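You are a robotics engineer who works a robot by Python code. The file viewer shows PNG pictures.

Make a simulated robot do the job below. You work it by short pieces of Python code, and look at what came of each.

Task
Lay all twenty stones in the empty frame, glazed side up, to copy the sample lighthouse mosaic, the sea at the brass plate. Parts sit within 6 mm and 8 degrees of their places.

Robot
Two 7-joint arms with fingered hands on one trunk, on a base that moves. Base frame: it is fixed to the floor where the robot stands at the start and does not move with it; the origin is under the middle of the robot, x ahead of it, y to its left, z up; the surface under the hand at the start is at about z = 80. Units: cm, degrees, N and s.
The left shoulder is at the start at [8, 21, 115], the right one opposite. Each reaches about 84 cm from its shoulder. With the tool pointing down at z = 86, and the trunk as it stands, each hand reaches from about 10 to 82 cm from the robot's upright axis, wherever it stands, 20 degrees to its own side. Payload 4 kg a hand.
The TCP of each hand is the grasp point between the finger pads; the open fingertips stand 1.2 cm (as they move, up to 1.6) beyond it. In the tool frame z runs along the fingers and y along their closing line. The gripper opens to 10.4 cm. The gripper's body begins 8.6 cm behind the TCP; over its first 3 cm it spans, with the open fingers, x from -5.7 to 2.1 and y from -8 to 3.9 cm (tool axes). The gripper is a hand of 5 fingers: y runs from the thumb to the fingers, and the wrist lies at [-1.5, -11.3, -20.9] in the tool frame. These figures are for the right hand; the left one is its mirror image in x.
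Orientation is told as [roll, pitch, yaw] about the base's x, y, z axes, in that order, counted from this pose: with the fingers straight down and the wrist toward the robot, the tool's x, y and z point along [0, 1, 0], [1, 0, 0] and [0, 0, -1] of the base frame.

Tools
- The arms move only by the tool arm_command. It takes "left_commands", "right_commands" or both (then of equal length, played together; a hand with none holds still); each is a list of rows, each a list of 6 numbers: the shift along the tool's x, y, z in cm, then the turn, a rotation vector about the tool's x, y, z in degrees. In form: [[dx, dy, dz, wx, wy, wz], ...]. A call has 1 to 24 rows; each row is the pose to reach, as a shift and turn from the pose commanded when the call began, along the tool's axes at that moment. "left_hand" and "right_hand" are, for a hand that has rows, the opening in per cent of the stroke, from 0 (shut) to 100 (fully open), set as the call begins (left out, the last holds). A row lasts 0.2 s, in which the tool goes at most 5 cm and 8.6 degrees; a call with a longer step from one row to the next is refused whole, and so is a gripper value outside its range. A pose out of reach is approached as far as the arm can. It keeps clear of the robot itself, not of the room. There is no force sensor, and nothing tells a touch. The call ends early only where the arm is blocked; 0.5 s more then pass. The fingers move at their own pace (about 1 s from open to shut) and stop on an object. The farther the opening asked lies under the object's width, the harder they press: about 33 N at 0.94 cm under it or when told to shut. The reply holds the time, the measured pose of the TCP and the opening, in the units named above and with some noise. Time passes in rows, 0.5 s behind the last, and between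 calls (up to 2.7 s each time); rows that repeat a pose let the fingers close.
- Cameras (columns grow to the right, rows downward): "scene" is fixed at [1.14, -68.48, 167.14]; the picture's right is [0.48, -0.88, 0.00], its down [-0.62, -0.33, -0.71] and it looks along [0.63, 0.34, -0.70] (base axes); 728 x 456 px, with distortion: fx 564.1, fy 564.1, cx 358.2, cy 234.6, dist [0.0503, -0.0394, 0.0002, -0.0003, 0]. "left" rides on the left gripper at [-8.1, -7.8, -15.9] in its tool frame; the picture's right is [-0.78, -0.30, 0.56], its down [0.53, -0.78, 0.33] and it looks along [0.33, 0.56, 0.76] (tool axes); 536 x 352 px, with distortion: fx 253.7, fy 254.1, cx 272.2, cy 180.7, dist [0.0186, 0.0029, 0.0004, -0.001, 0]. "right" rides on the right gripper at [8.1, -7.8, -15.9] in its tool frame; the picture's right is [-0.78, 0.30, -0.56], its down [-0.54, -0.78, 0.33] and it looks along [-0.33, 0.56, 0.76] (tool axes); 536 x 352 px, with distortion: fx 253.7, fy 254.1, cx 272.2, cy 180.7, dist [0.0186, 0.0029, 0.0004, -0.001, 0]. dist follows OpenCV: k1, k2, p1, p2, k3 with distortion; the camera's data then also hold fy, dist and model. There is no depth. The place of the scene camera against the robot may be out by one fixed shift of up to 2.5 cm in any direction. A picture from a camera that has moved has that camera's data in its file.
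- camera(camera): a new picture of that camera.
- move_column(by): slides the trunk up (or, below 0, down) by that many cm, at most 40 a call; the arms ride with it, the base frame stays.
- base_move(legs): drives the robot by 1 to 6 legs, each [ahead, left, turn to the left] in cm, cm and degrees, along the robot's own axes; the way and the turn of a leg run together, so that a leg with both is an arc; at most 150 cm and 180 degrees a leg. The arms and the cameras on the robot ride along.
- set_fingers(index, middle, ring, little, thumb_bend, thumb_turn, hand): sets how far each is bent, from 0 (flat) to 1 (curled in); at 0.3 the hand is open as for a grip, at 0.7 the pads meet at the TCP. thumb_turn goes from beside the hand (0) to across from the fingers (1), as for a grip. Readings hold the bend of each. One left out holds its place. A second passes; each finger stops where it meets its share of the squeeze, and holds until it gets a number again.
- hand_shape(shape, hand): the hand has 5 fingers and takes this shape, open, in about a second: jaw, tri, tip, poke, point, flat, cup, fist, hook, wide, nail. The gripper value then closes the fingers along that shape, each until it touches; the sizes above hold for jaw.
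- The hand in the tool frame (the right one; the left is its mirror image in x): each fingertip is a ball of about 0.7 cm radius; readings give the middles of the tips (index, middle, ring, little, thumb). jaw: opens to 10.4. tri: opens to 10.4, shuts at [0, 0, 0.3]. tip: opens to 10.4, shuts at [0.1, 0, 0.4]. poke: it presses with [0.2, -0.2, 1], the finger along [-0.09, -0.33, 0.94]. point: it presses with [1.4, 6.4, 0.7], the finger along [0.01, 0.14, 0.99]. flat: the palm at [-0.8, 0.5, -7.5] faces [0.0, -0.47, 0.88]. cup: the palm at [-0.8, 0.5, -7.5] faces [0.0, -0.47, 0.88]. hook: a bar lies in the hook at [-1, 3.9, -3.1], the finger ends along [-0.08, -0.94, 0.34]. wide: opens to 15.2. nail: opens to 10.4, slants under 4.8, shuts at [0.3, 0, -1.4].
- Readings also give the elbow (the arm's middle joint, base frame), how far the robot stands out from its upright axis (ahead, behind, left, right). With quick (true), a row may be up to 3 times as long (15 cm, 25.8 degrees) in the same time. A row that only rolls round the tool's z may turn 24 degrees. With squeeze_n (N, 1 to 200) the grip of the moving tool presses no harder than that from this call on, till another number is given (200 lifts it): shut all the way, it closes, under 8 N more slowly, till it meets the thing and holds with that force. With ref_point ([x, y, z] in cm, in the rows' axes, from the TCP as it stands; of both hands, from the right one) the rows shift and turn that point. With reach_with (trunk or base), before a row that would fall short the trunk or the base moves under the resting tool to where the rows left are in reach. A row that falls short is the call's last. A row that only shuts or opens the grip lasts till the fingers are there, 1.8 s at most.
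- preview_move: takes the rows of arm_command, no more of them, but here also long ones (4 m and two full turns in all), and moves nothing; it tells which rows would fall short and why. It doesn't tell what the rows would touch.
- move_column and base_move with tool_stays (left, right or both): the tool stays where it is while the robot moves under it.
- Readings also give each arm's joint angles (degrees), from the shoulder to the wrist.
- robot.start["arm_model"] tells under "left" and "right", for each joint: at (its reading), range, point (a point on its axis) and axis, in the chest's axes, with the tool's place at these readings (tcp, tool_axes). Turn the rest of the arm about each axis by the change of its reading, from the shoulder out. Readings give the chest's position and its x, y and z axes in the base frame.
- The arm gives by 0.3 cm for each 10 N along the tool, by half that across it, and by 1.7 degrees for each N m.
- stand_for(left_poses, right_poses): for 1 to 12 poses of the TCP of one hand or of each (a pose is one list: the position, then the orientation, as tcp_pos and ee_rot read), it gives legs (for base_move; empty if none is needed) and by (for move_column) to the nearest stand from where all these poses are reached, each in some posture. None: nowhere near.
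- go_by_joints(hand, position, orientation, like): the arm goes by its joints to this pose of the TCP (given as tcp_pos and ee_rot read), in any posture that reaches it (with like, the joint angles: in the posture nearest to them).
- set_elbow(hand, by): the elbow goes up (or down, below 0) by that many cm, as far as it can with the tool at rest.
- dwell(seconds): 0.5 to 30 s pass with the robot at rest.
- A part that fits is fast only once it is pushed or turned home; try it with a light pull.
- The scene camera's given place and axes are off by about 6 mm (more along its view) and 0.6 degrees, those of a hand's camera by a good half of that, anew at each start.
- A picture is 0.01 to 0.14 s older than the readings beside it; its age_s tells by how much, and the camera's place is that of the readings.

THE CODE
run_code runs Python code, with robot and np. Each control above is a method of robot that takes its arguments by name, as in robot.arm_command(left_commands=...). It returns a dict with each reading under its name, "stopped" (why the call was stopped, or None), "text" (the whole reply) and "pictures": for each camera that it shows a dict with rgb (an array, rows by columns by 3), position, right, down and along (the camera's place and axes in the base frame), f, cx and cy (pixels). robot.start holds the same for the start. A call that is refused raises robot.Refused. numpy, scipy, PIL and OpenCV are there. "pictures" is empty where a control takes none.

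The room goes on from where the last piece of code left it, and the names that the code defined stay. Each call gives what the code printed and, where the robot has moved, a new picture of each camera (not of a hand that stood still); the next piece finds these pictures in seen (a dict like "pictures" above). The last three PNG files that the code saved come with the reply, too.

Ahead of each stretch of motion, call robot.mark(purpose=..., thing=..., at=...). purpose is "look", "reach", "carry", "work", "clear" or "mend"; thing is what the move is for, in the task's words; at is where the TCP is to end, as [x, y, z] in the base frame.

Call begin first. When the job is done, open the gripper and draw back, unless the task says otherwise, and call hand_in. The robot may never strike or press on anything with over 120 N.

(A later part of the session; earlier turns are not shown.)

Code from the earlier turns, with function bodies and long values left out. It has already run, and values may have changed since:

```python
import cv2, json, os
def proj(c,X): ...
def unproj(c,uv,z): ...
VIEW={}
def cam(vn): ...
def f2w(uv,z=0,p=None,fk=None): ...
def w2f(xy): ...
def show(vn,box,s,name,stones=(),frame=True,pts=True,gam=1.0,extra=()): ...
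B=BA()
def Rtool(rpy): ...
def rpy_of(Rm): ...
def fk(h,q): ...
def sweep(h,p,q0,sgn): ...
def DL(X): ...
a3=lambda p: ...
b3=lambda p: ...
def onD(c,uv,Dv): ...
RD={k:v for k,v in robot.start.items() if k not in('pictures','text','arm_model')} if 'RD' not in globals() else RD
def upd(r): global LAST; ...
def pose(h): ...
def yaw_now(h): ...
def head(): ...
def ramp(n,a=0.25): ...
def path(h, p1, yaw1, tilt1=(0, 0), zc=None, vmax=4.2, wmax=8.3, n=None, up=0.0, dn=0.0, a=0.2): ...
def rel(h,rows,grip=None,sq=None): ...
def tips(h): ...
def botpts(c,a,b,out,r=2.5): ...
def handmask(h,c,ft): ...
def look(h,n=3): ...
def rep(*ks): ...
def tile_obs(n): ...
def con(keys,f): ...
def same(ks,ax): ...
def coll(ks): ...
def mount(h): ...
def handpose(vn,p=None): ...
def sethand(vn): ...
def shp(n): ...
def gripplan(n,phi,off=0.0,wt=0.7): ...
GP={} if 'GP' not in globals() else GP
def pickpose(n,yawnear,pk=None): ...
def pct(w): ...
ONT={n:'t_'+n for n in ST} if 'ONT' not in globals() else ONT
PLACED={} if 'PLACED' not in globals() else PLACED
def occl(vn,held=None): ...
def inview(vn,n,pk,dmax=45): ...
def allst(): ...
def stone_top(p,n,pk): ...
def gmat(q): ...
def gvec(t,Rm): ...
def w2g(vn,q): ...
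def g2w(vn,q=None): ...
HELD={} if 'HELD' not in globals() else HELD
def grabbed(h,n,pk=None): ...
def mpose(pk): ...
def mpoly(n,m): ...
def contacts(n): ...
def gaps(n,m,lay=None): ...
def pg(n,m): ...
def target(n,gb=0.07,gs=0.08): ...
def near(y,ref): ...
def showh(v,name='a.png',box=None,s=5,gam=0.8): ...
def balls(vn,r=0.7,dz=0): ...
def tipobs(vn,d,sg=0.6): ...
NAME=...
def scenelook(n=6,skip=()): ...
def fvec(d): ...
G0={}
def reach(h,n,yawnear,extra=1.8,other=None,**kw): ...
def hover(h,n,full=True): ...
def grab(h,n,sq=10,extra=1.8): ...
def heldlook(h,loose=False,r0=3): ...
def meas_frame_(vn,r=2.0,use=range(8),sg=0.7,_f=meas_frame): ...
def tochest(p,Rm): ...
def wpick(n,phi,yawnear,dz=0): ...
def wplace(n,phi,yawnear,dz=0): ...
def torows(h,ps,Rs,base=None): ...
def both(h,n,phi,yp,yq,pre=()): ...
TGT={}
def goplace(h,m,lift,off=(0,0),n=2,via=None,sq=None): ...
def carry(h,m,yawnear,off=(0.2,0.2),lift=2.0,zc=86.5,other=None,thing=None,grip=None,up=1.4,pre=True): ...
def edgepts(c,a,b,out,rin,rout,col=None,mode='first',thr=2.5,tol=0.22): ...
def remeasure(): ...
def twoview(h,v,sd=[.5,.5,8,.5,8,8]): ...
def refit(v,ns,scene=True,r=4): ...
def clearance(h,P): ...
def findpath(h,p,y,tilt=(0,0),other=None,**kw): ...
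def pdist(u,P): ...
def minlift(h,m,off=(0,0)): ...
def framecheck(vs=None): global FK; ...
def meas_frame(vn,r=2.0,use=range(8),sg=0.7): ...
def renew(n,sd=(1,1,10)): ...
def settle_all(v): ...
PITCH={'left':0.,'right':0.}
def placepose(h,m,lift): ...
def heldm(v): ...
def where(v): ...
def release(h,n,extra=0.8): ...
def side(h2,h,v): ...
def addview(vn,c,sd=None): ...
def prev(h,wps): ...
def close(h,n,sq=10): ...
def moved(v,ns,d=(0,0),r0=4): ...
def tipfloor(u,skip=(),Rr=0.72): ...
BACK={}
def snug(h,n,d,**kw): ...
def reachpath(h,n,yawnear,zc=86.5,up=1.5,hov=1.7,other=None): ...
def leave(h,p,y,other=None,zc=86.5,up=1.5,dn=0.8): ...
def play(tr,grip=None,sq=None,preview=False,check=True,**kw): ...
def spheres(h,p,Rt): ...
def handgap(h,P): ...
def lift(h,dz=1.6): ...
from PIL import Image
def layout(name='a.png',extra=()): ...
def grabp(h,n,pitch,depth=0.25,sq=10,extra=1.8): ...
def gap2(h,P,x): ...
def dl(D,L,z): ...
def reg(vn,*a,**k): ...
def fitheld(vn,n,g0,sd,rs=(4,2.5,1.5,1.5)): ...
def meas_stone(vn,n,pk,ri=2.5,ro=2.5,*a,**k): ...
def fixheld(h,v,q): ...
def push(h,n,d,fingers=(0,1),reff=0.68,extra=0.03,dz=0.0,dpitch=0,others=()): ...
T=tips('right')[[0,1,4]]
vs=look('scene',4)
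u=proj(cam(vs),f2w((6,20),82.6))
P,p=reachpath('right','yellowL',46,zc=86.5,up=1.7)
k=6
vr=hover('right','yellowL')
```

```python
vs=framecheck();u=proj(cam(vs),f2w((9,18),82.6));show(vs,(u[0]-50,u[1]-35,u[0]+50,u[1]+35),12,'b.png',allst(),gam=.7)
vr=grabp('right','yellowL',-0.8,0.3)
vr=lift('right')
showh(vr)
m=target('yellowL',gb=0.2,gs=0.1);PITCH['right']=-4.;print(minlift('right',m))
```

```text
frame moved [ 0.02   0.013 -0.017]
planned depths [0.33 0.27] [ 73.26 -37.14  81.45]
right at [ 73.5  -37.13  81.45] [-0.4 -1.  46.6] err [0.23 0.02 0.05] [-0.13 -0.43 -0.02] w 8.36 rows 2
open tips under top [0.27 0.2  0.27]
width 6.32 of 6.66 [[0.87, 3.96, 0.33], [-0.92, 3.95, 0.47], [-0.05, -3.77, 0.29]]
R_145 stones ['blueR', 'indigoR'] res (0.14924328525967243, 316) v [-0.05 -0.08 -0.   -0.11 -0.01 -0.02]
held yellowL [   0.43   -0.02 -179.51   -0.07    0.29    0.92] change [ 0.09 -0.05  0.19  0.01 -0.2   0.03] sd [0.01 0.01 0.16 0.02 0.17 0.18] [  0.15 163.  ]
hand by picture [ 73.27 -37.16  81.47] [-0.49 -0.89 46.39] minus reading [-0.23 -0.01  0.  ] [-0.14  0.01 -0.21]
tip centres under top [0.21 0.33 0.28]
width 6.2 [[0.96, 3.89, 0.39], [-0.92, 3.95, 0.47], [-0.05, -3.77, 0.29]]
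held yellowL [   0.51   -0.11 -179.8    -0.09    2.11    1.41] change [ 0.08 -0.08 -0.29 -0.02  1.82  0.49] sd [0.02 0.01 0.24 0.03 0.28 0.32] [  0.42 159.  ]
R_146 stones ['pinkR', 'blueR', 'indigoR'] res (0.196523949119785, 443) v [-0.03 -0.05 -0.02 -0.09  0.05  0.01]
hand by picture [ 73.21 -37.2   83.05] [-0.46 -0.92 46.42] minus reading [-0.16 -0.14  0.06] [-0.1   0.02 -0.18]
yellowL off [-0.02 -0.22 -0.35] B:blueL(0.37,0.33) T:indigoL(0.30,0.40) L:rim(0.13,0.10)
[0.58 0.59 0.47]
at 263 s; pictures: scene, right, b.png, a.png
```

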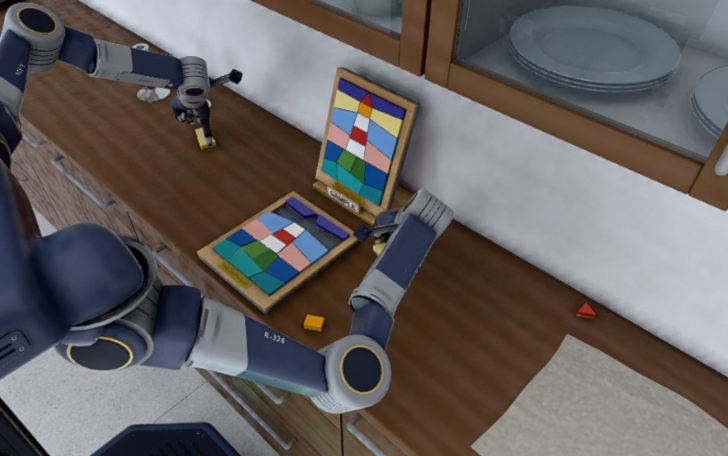

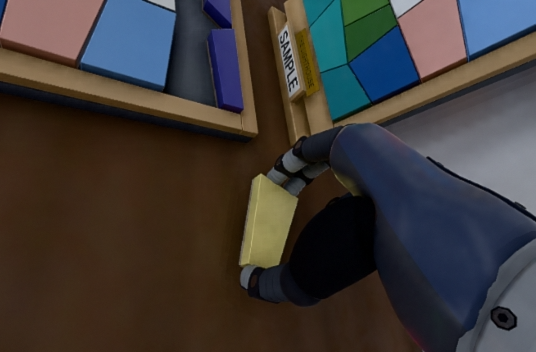

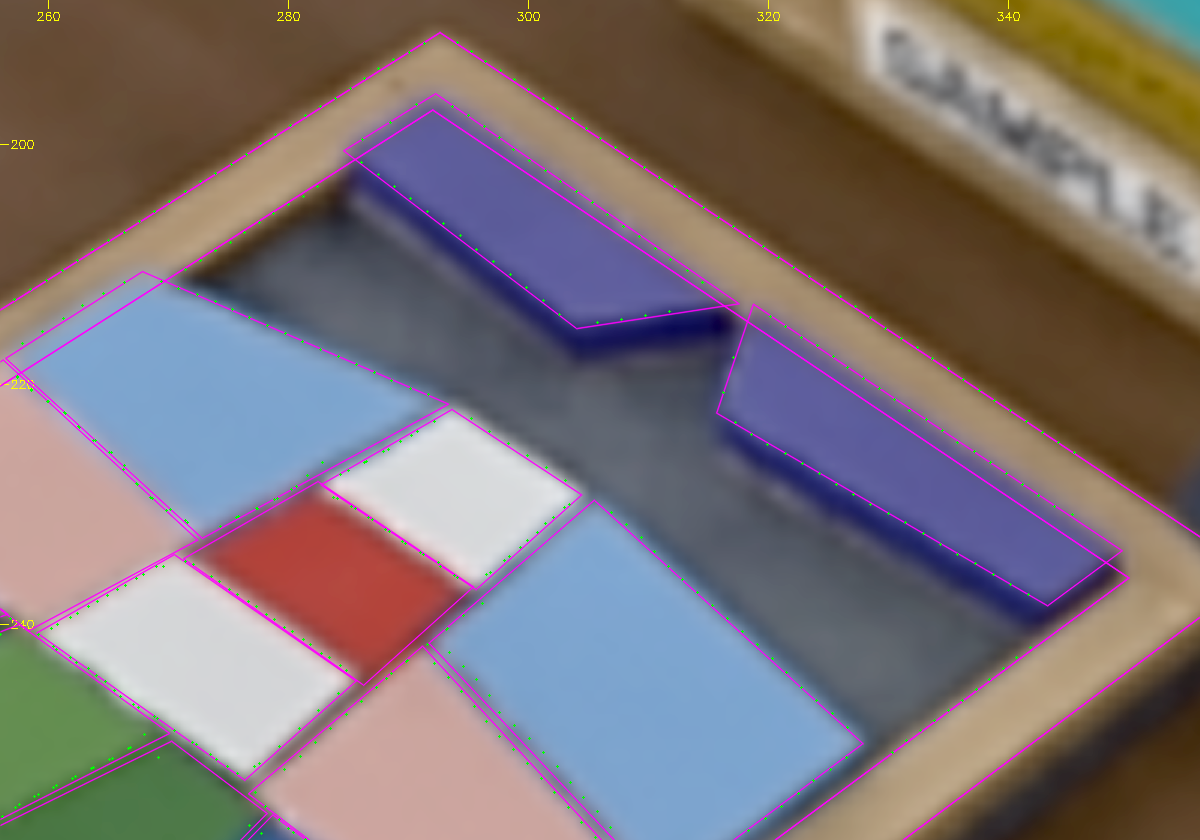

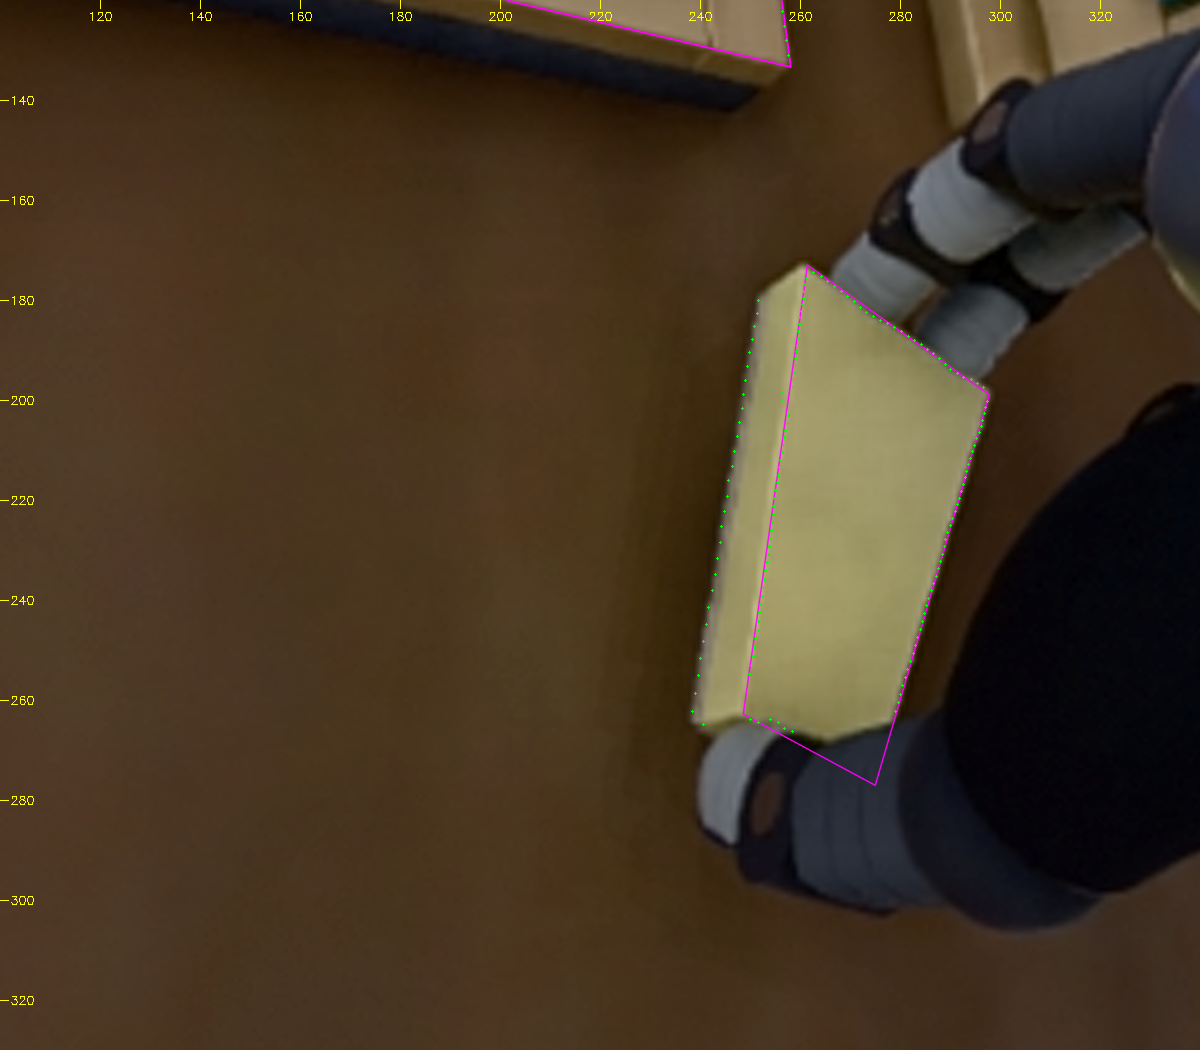

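```python
q=HELD['right'][1].copy();vr=look('right');fitheld(vr,'yellowL',q,[.15,.15,2,.04,4,1.0]);G0['right']=HELD['right'][1].copy()
occl(vr,('yellowL','g_'+vr));reg(vr);sethand(vr)
showh(vr,box=(220,160,320,290),s=8)
```

```text
held yellowL [   0.56   -0.09 -180.59   -0.07    2.61    2.86] change [ 0.05  0.02 -0.79  0.02  0.5   1.45] sd [0.02 0.02 0.25 0.03 0.32 0.35] [  0.31 161.  ]
R_147 stones ['pinkR', 'blueR', 'indigoR'] res (0.2062037970802811, 443) v [-0.03 -0.05 -0.02 -0.09  0.05  0.01]
hand by picture [ 73.21 -37.2   83.06] [-0.46 -0.92 46.42] minus reading [-0. -0.  0.] [ 0.  0. -0.]
at 263 s; pictures: a.png
```

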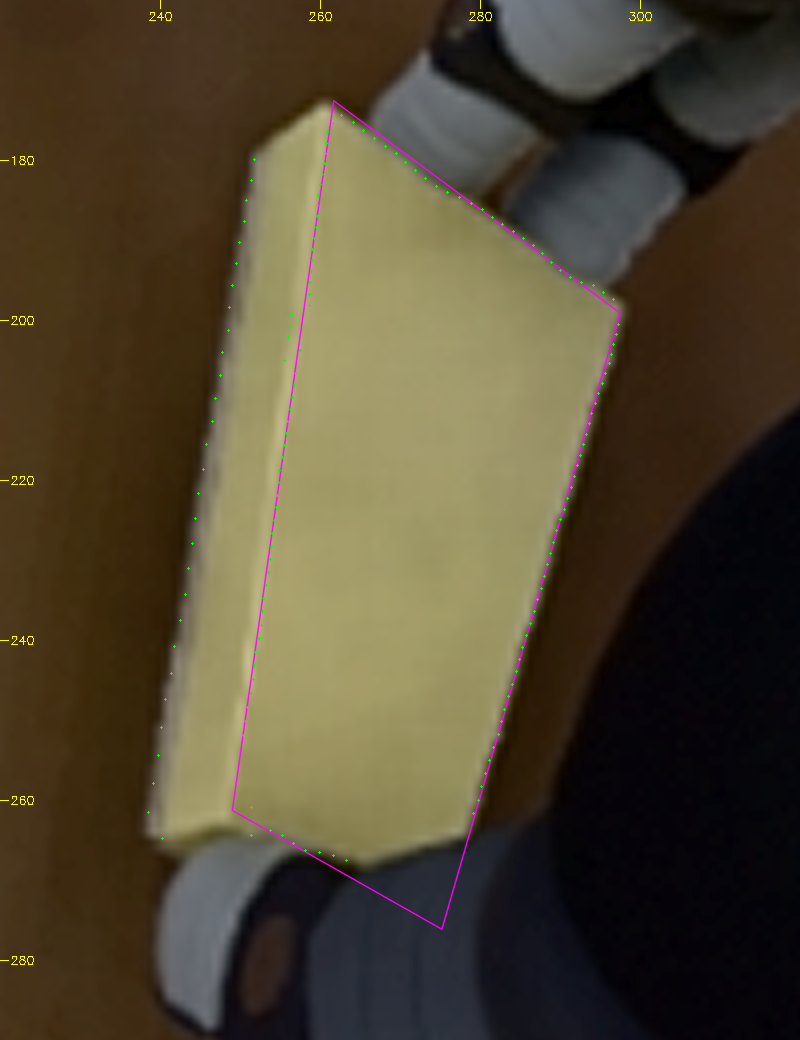

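```python
G0['right'][4:]=[1.5,1.0];HELD['right'][1][:]=[0.49,-0.08,-179.8,-0.08,1.8,1.1]
p,e=placepose('right',m+[.15,0,0],2.2);P=findpath('right',p,near(e[2],76),e[:2],zc=86,up=0,dn=0.8,vmax=3.6,a=0.25);print(len(P),handgap('right',P),[(round(w2f(x[:3])[0],1),round(x[2],1)) for x in P])
```

```text
path variant 1 0 clearance (np.float64(6.5), 'fingers/sample')
10 (21.4, 8, 4, 0) [(np.float64(27.2), np.float64(84.0)), (np.float64(25.4), np.float64(85.3)), (np.float64(22.3), np.float64(86.0)), (np.float64(19.1), np.float64(86.0)), (np.float64(16.0), np.float64(86.0)), (np.float64(12.8), np.float64(86.0)), (np.float64(9.6), np.float64(86.0)), (np.float64(6.4), np.float64(85.8)), (np.float64(4.2), np.float64(85.5)), (np.float64(3.7), np.float64(84.6))]
at 263 s; pictures: scene
```

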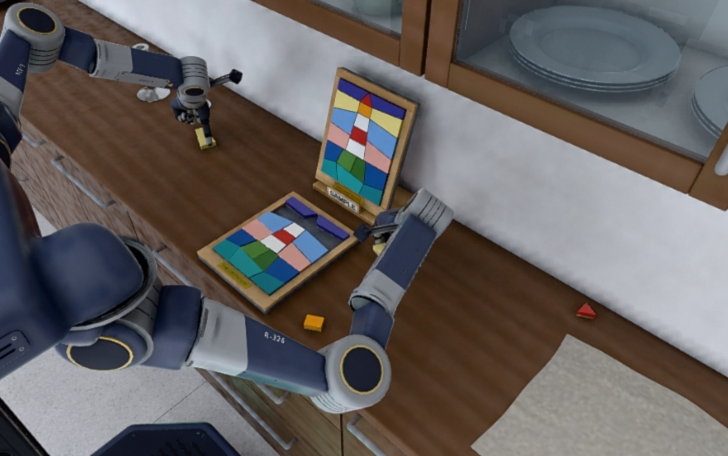

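```python
vr=carry('right',m,76,off=(0.25,0.0),lift=2.2,zc=86,up=0,pre=False)
showh(vr,box=(190,140,350,310),s=6)
```

```text
path variant 1 0 clearance (np.float64(6.5), 'fingers/sample')
right at [ 74.08 -12.36  84.74] [-1.8 -5.3 75.7] err [0.06 0.04 0.15] [ 0.2  -0.04  0.51] w 6.2 rows 10
held yellowL [   0.51   -0.11 -179.69   -0.08    2.45    1.51] change [ 0.02 -0.03  0.11 -0.01  0.95  0.51] sd [0.02 0.01 0.23 0.03 0.26 0.32] [  0.28 164.  ]
R_148 stones ['tealL', 'dblueL', 'greenL', 'pinkL', 'white2', 'blueL', 'red', 'white1'] res (0.3143116912789547, 1396) v [ 0.01 -0.03  0.07  0.04  0.02  0.08]
hand by picture [ 74.11 -12.34  84.65] [-1.72 -5.5  75.65] minus reading [ 0.03  0.02 -0.09] [ 0.22  0.03 -0.04]
yellowL off [ 0.12 -0.13  0.38] B:blueL(0.39,0.43) T:indigoL(0.16,0.34) L:rim(0.25,0.27)
  underside corners over floor [2.26 1.78 1.75 2.21] tips over their floor [np.float64(1.68), np.float64(1.66), np.float64(1.77)]
at 266 s; pictures: scene, right, a.png
```

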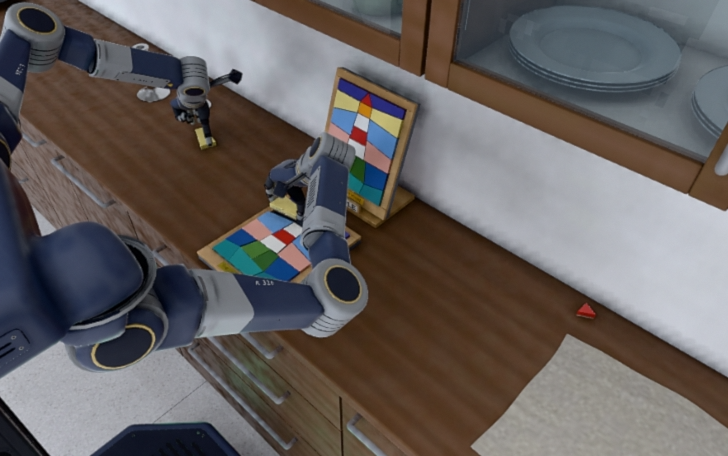

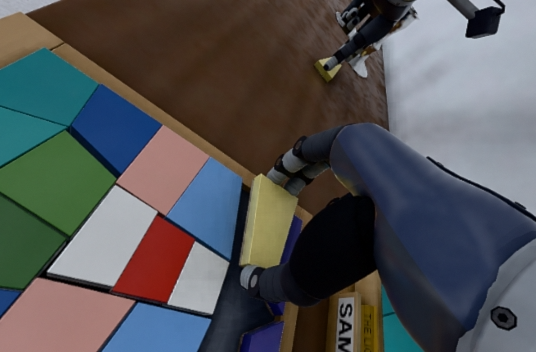

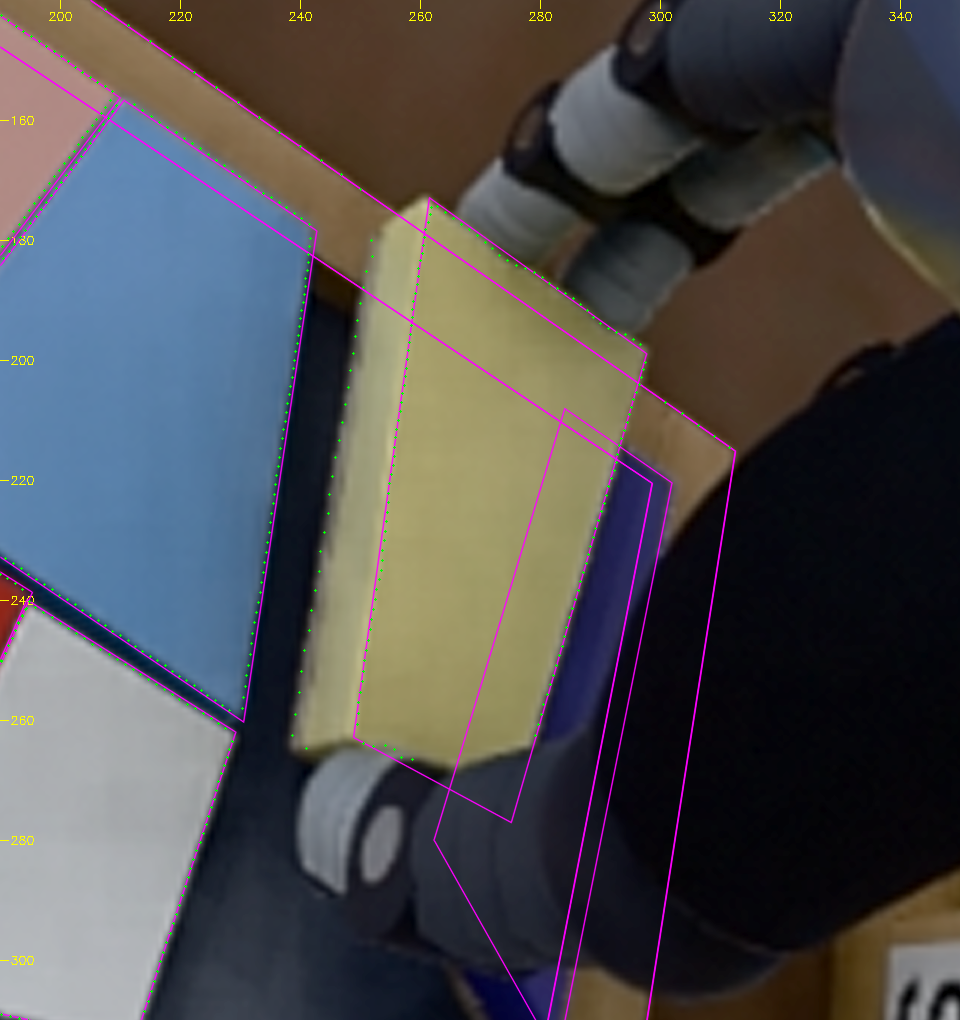

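```python
print(minlift('right',m))
vr=goplace('right',m,0.58,off=(-0.04,0.0),via=[((0.17,-0.03),1.5),((0.13,-0.02),0.62)],sq=5)
showh(vr,box=(190,140,350,310),s=6)
```

```text
[0.59 0.59 0.48]
right at [ 73.99 -12.14  83.13] [-2.3 -5.3 74.9] err [-0.1  -0.03  0.14] [-0.16  0.21 -0.23] w 6.29 rows 3
held yellowL [   0.46   -0.05 -179.57   -0.07    0.73    1.41] change [-0.05  0.06  0.13  0.   -0.77  0.41] sd [0.02 0.01 0.21 0.03 0.27 0.31] [  0.12 136.  ]
R_149 stones ['tealL', 'dblueL', 'greenL', 'pinkL', 'white2', 'blueL', 'red', 'white1'] res (0.2915297076327638, 1391) v [-0.    0.09 -0.01  0.02  0.06 -0.03]
hand by picture [ 74.07 -12.22  83.02] [-2.27 -5.44 74.79] minus reading [ 0.08 -0.08 -0.11] [ 0.14 -0.01 -0.1 ]
yellowL off [ 0.06 -0.21 -0.47] B:blueL(0.37,0.31) T:indigoL(0.29,0.37) L:rim(0.21,0.18)
  underside corners over floor [0.55 0.12 0.18 0.66] tips over their floor [np.float64(0.03), np.float64(0.07), np.float64(0.15)]
at 267 s; pictures: scene, right, a.png
```

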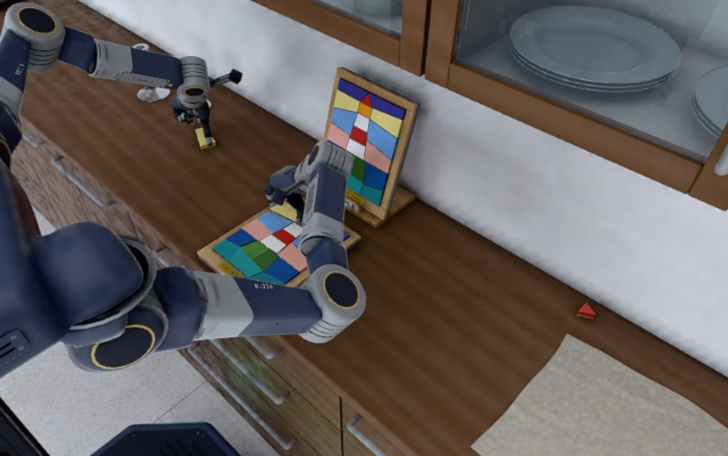

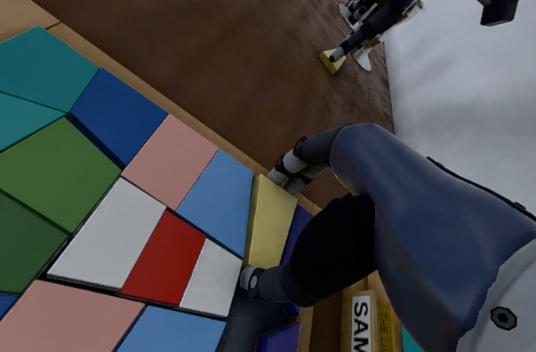

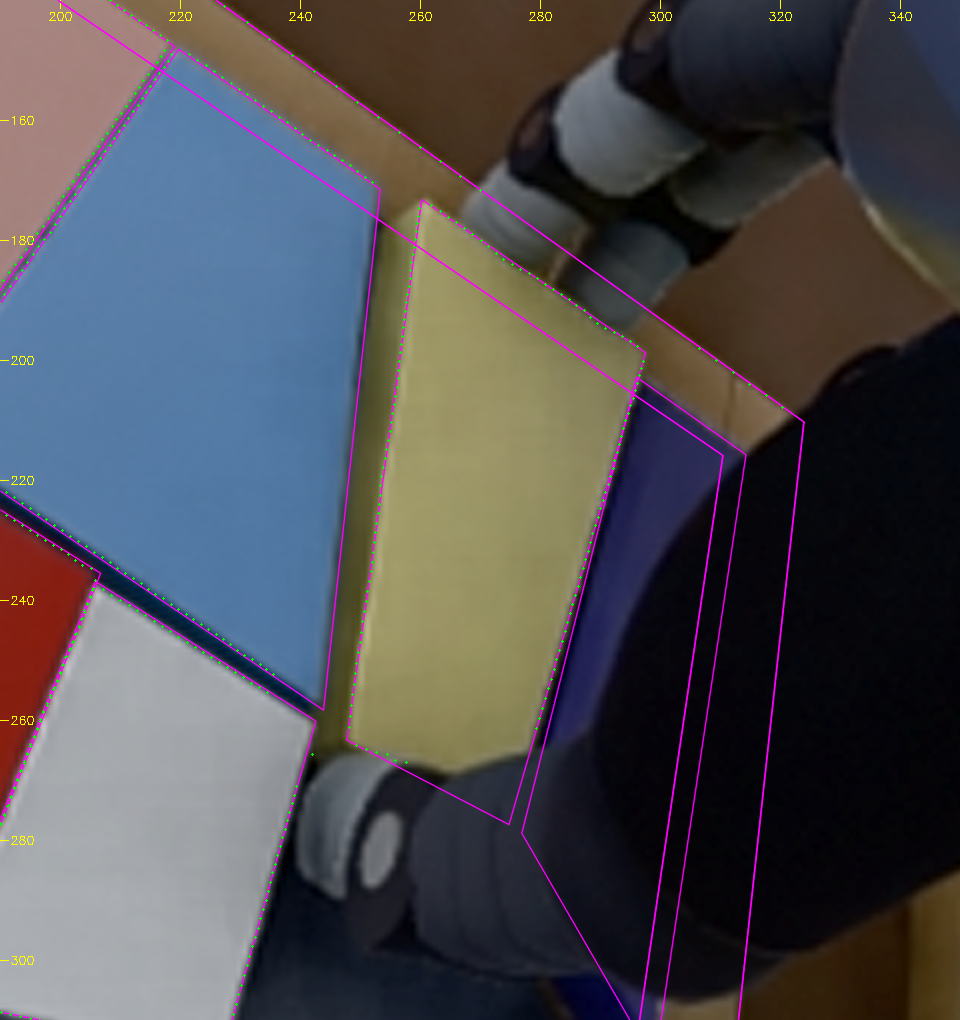

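```python
vr=release('right','yellowL',extra=0.6)
showh(vr,box=(190,140,350,310),s=6)
```

```text
R_150 stones ['tealL', 'dblueL', 'greenL', 'pinkL', 'white2', 'blueL', 'red', 'white1', 'yellowL'] res (0.30898491307130643, 1599) v [-0.01  0.04 -0.03  0.03  0.08 -0.03]
hand by picture [ 74.03 -12.21  83.07] [-2.3  -5.45 74.79] minus reading [ 0.05 -0.04 -0.08] [ 0.15 -0.04 -0.11]
yellowL off [ 0.1  -0.27 -0.57] B:blueL(0.31,0.24) T:indigoL(0.36,0.43) L:rim(0.26,0.22)
at 269 s; pictures: scene, right, a.png
```

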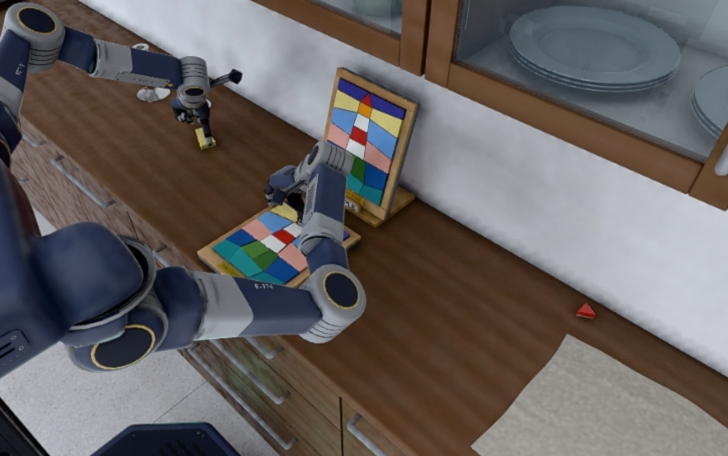

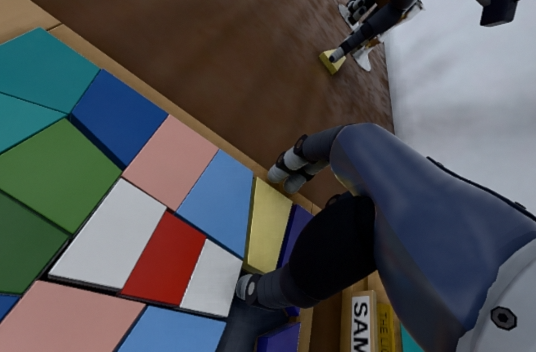

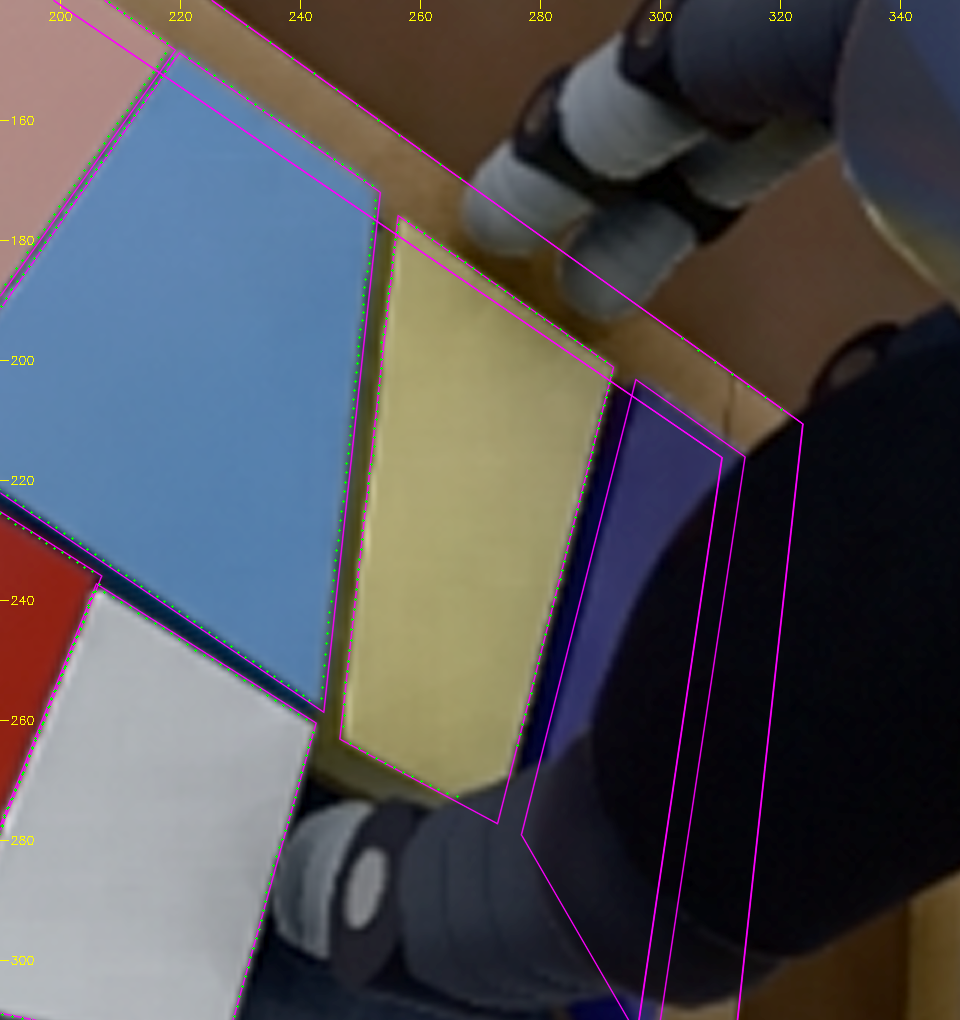

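```python
print(w2f(tips('right')[4]).round(2))
vr=snug('right','yellowL',(-0.19,0.0),fingers=(4,),obst=-0.58,hz=-0.15,extra=0.05)
showh(vr,box=(190,140,350,310),s=6)
```

```text
[ 8.13 17.44]
free 0.71 pitch -5.0
clearance (np.float64(9.6), 'palm/sample')
right at [ 74.26 -11.37  82.91] [-0.1 -4.7 75.2] err [-0.02 -0.08 -0.15] [-0.32 -0.02  0.4 ] w 7.27 rows 3
R_151 stones ['tealL', 'dblueL', 'greenL', 'pinkL', 'white2', 'blueL', 'red', 'white1', 'yellowL'] res (0.296642704628994, 1620) v [ 0.09 -0.03  0.04 -0.    0.13  0.04]
hand by picture [ 74.29 -11.33  82.9 ] [-0.15 -4.74 75.08] minus reading [ 0.03  0.04 -0.01] [ 0.02 -0.05 -0.13]
yellowL off [-0.1  -0.26 -0.12] B:blueL(0.34,0.32) T:indigoL(0.33,0.45) L:rim(0.04,0.03)
at 270 s; pictures: scene, right, a.png
```

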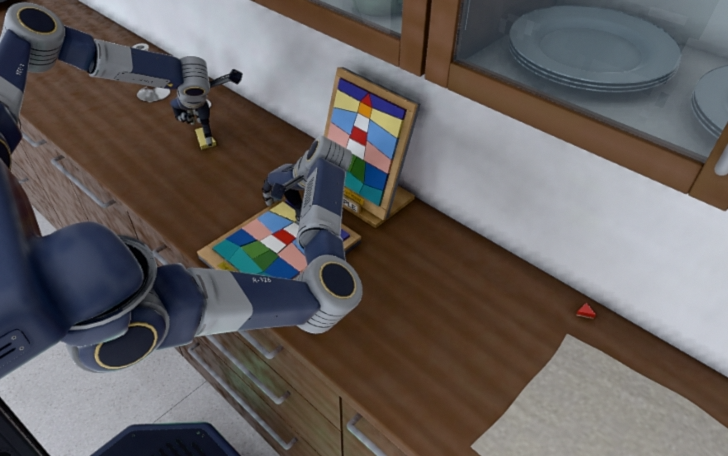

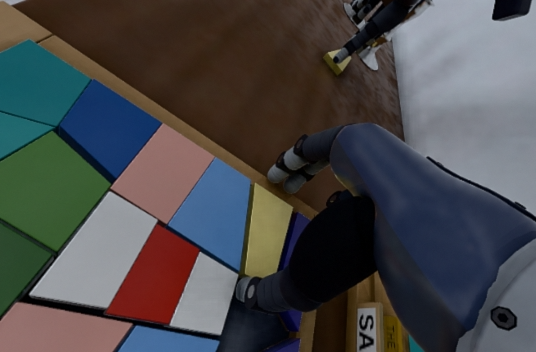

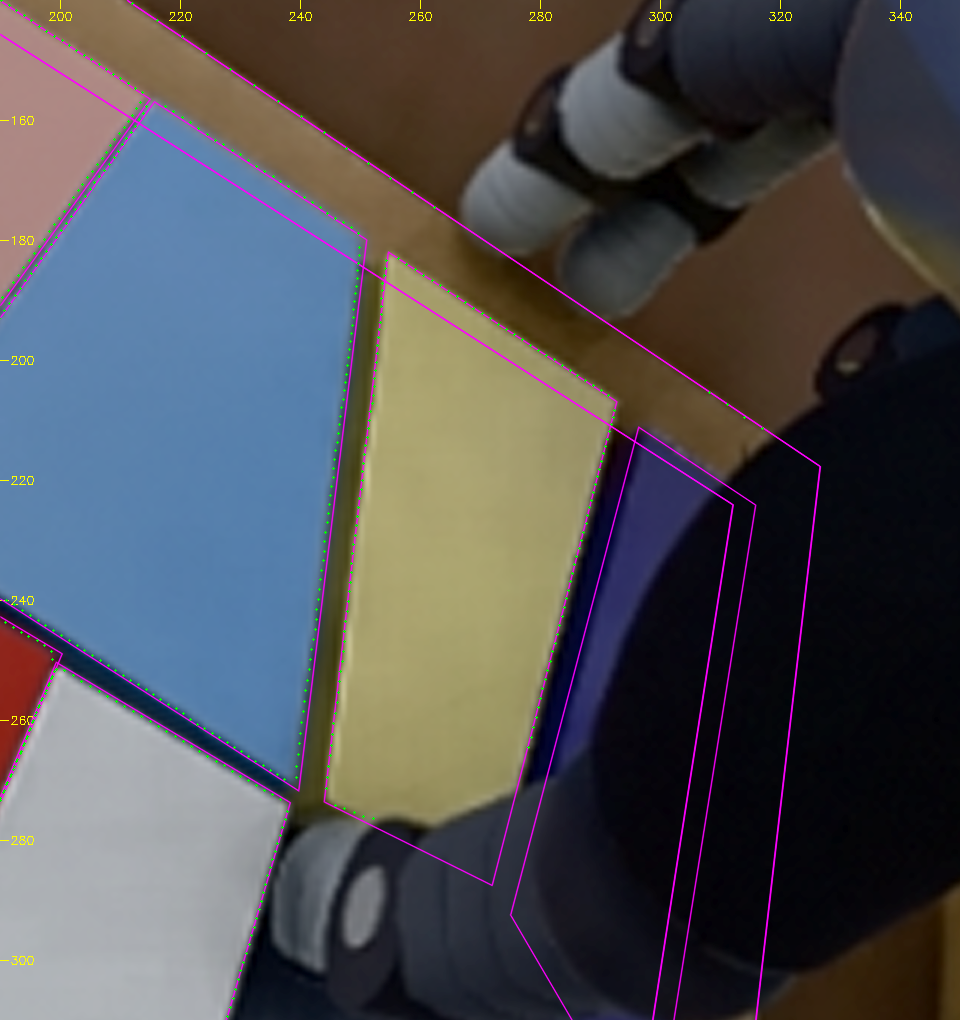

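```python
vs=look('scene',8)
print(B.p[ONT['roof']],B.sd.get(ONT['roof']),[k[0] for k in B.obs if k[1]=='roof'])
X=stone_top(B.p,'roof',ONT['roof'])[0];print(DL(X))
tiles=[]
for vv in[vs,'R_108','R_121','R_129','R_131']:
    u=proj(cam(vv),X.mean(0));show(vv,(u[0]-18,u[1]-18,u[0]+18,u[1]+18),11,'t.png',[('roof',ONT['roof'])],frame=False,gam=.7);tiles.append(np.array(Image.open('t.png').convert('RGB'))[:390,:390])
tiles=[np.pad(t,((0,390-t.shape[0]),(0,390-t.shape[1]),(0,0))) for t in tiles]+[np.zeros((390,390,3),np.uint8)]
Image.fromarray(np.r_[np.concatenate(tiles[:3],1),np.concatenate(tiles[3:],1)]).save('a.png')
im=cv2.resize(VIEW['R_129']['rgb'].astype(np.uint8),None,fx=2.2,fy=2.2,interpolation=cv2.INTER_CUBIC);im=(255*(im/255.)**.7).astype(np.uint8)
for D_,col in((31.8,(255,0,255)),(32.8,(0,255,0))):
    for L_ in np.arange(-10,-90,-2.):
        u=proj(cam('R_129'),dl(D_,L_,80.12))
        if abs(u).max()<2000:cv2.circle(im,(int((u[0]+.5)*2.2),int((u[1]+.5)*2.2)),1,col,-1)
Image.fromarray(im).save('b.png')
```

```text
[ 79.8814877  -74.93812014 -74.69647333] None ['S0', 'S_1', 'tile', 'R_129', 'R_130', 'R_131']
[[ 26.4 -53.1  81.4]
 [ 27.9 -55.8  81.4]
 [ 29.3 -53.3  81.4]]
at 270 s; pictures: t.png, a.png, b.png
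```

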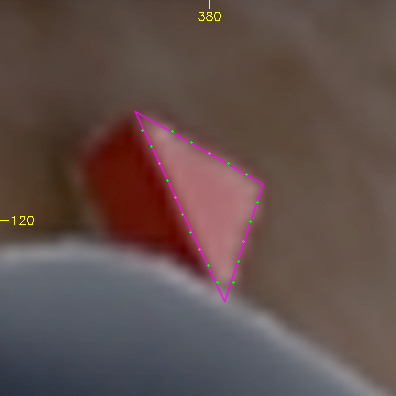

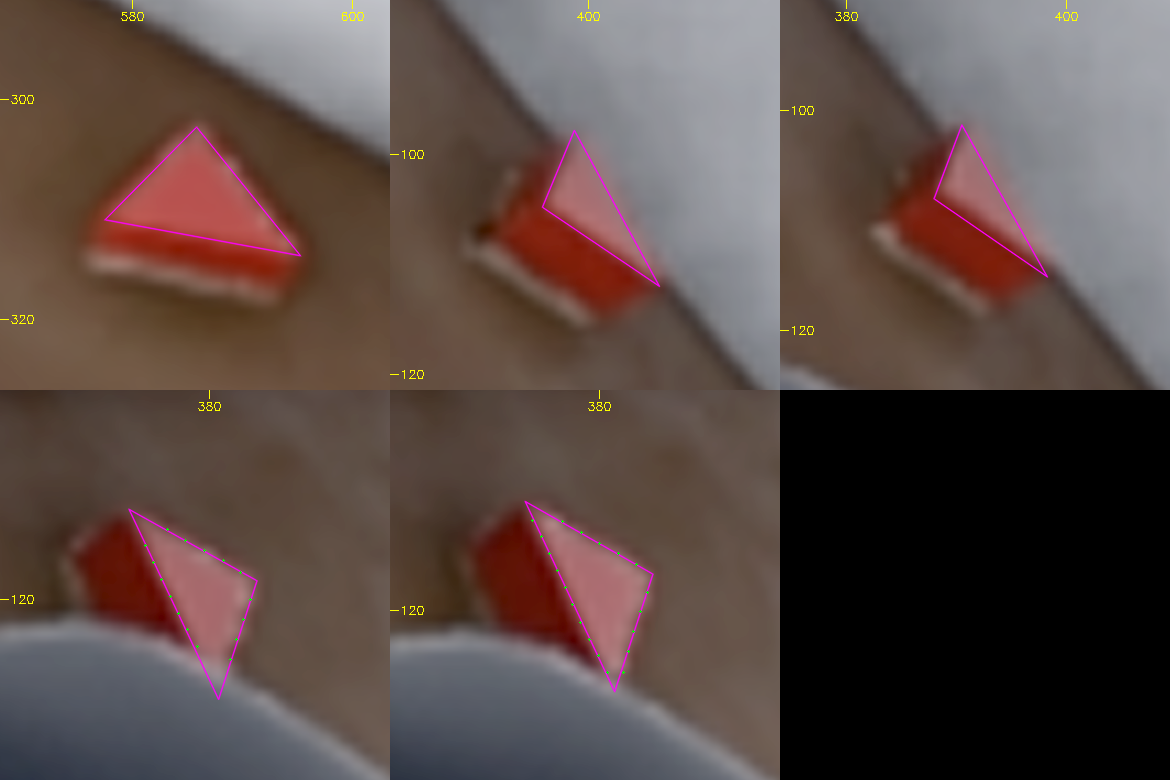

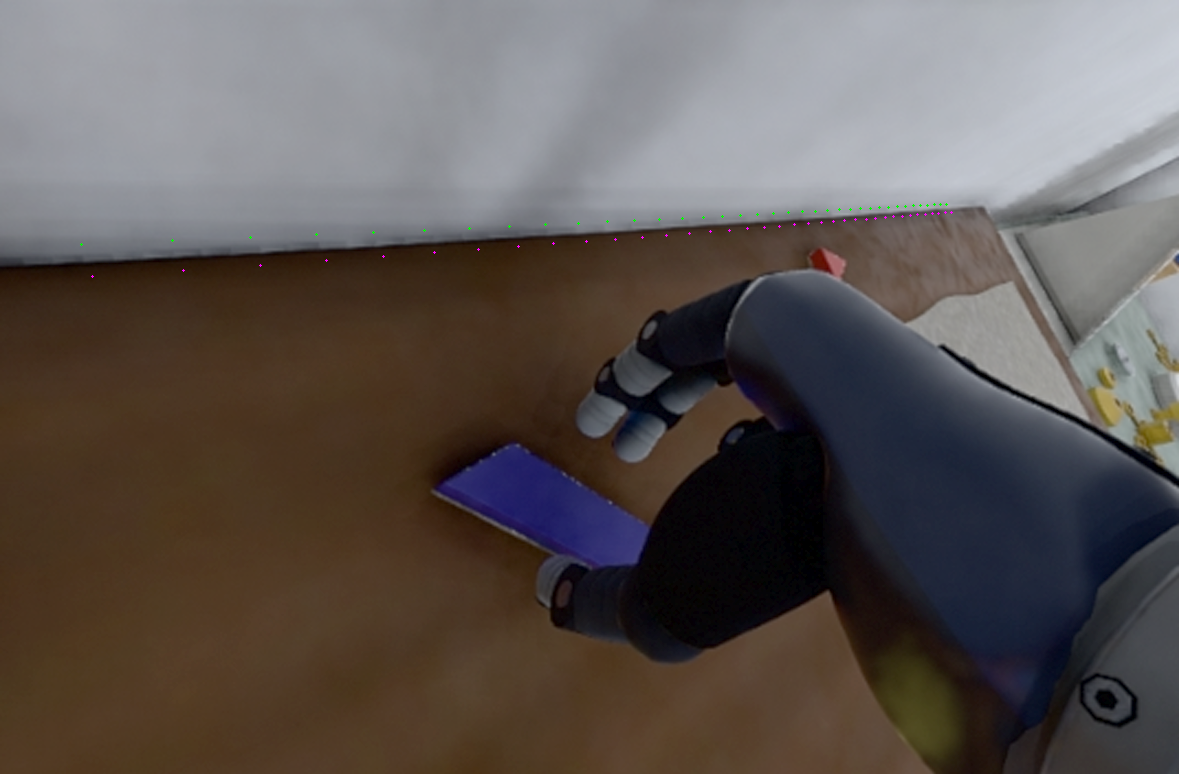

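```python
X=stone_top(B.p,'roof',ONT['roof'])[0];Ed=X[2]-X[1];Ed/=np.linalg.norm(Ed);Nn=np.array([Ed[1],-Ed[0],0]);Nn*=np.sign(Nn@(X[1]-X[0]));yr=np.degrees(np.arctan2(Nn[1],Nn[0]));print('rake yaw',yr)
tipw=(X[1]+X[2])/2+Nn*1.05;tipw[2]=B.p['tz'][0]+0.95;print(DL(tipw))
c=cam(vs);print('cloth corner',DL(unproj(c,np.array([568.,335.]),80.2)) )
for pt in(-22,-26,-30,-34):
    R_=Rtool([0,pt,yr]);p=tipw-R_@[0,2.7,0.42];print(pt,np.round(DL(p+R_@[-1.5,-11.3,-20.9]),1),end=' ')
    prev('right',[np.r_[dl(8,-25,88),20,pt/2],np.r_[p+[0,0,3],yr,pt],np.r_[p,yr,pt],np.r_[p-Nn*17,yr,pt]])
```

```text
rake yaw -42.08432088862026
[[ 29.5 -55.   81.1]]
cloth corner [[ 21.2 -54.3  80.2]]
-22 [[ 10.3 -46.6  95.6]] rows->wp [0, 1, 2, 3] every row is in reach
-26 [[  9.4 -46.2  94.1]] rows->wp [0, 1, 2, 3] every row is in reach
-30 [[  8.6 -45.8  92.5]] rows->wp [0, 1, 2, 3] every row is in reach
-34 [[  8.  -45.4  90.9]] rows->wp [0, 1, 2, 3] every row is in reach
at 270 s; pictures: scene
```

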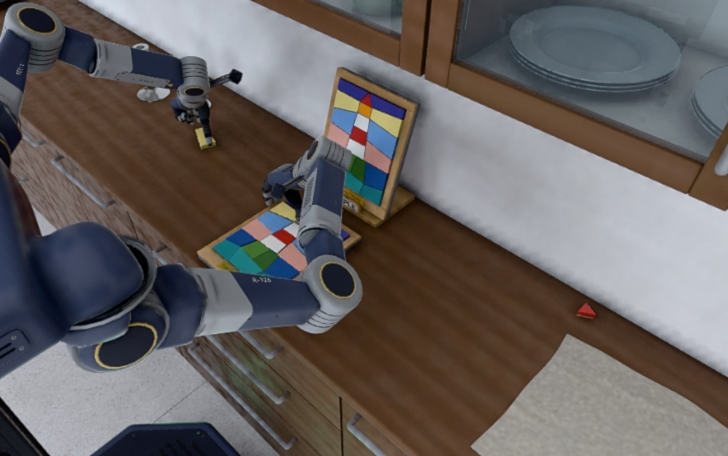

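```python
def leave2(h,p,y,tilt,zc=86.5,up=1.5,dn=0.0,other=None):
    b=BACK.get(h);p0,R0=pose(h)
    if b is not None:RD[h+'_tcp_pos']=(p0+b).tolist()
    try:P=findpath(h,p,y,tilt,other=other,zc=zc,up=up,dn=dn,vmax=4.2,a=0.25)
    finally:RD[h+'_tcp_pos']=p0.tolist()
    if b is not None:P=np.r_[[np.r_[p0+b+[0,0,0.1],rpy_of(R0)[:2],yaw_now(h)]],P]
    return P
RK=-26.;R_=Rtool([0,RK,yr]);prake=tipw-R_@[0,2.7,0.42];pw=prake+[0,0,5.2]-Nn*4.0
P=leave2('right',pw,yr,(0,RK),zc=86.5,up=1.7);print(len(P),P[[0,1,2,3,-1]].round(1),DL(pw))
lo=[min((x[:3]+Rtool(x[3:])@t)[2] for t in np.array(RD['right_fingertips'])) for x in P];print(np.round(lo,1))
```

```text
path variant 1 0 clearance (np.float64(3.9), 'fingers/wall')
20 [[ 74.2 -11.8  83.   -0.1  -4.7  75.1]
 [ 74.2 -11.8  84.2  -0.1  -4.7  75.1]
 [ 74.2 -13.1  85.4  -0.1  -5.2  72.4]
 [ 74.3 -15.6  86.2  -0.1  -6.1  67.6]
 [ 76.4 -72.   85.4   0.  -26.  -42.1]] [[ 23.7 -52.   85.4]]
[82.3 83.6 84.7 85.5 85.6 85.5 85.4 85.3 85.2 85.1 85.  84.9 84.8 84.7 84.6 84.5 84.4 84.1 83.6 83.2]
at 270 s; pictures: scene
```

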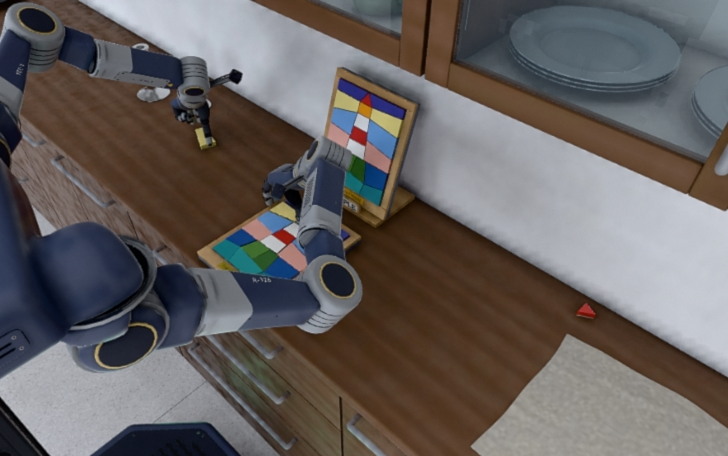

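```python
robot.mark(purpose='reach',thing=NAME['roof'],at=prake.round(2).tolist())
play({'right':P})
vr=look('right');reg(vr);sethand(vr)
u=proj(cam(vr),stone_top(B.p,'roof',ONT['roof'])[0].mean(0));print(u);showh(vr,box=(int(u[0]-50),int(u[1]-45),int(u[0]+50),int(u[1]+45)),s=10)
```

```text
right at [ 76.14 -71.72  85.34] [ -0.1 -25.7 -42.2] err [-0.27  0.28 -0.11] [ 0.13  0.28 -0.16] w 7.43 rows 20
R_153 stones ['roof'] res (0.13259324170444842, 38) v [ 0.02  0.    0.01  0.    0.01 -0.02]
hand by picture [ 76.1  -71.76  85.27] [ -0.04 -25.67 -42.18] minus reading [-0.04 -0.04 -0.07] [ 0.06 -0.01  0.04]
[245.34921426 209.96534566]
at 275 s; pictures: scene, right, a.png
```

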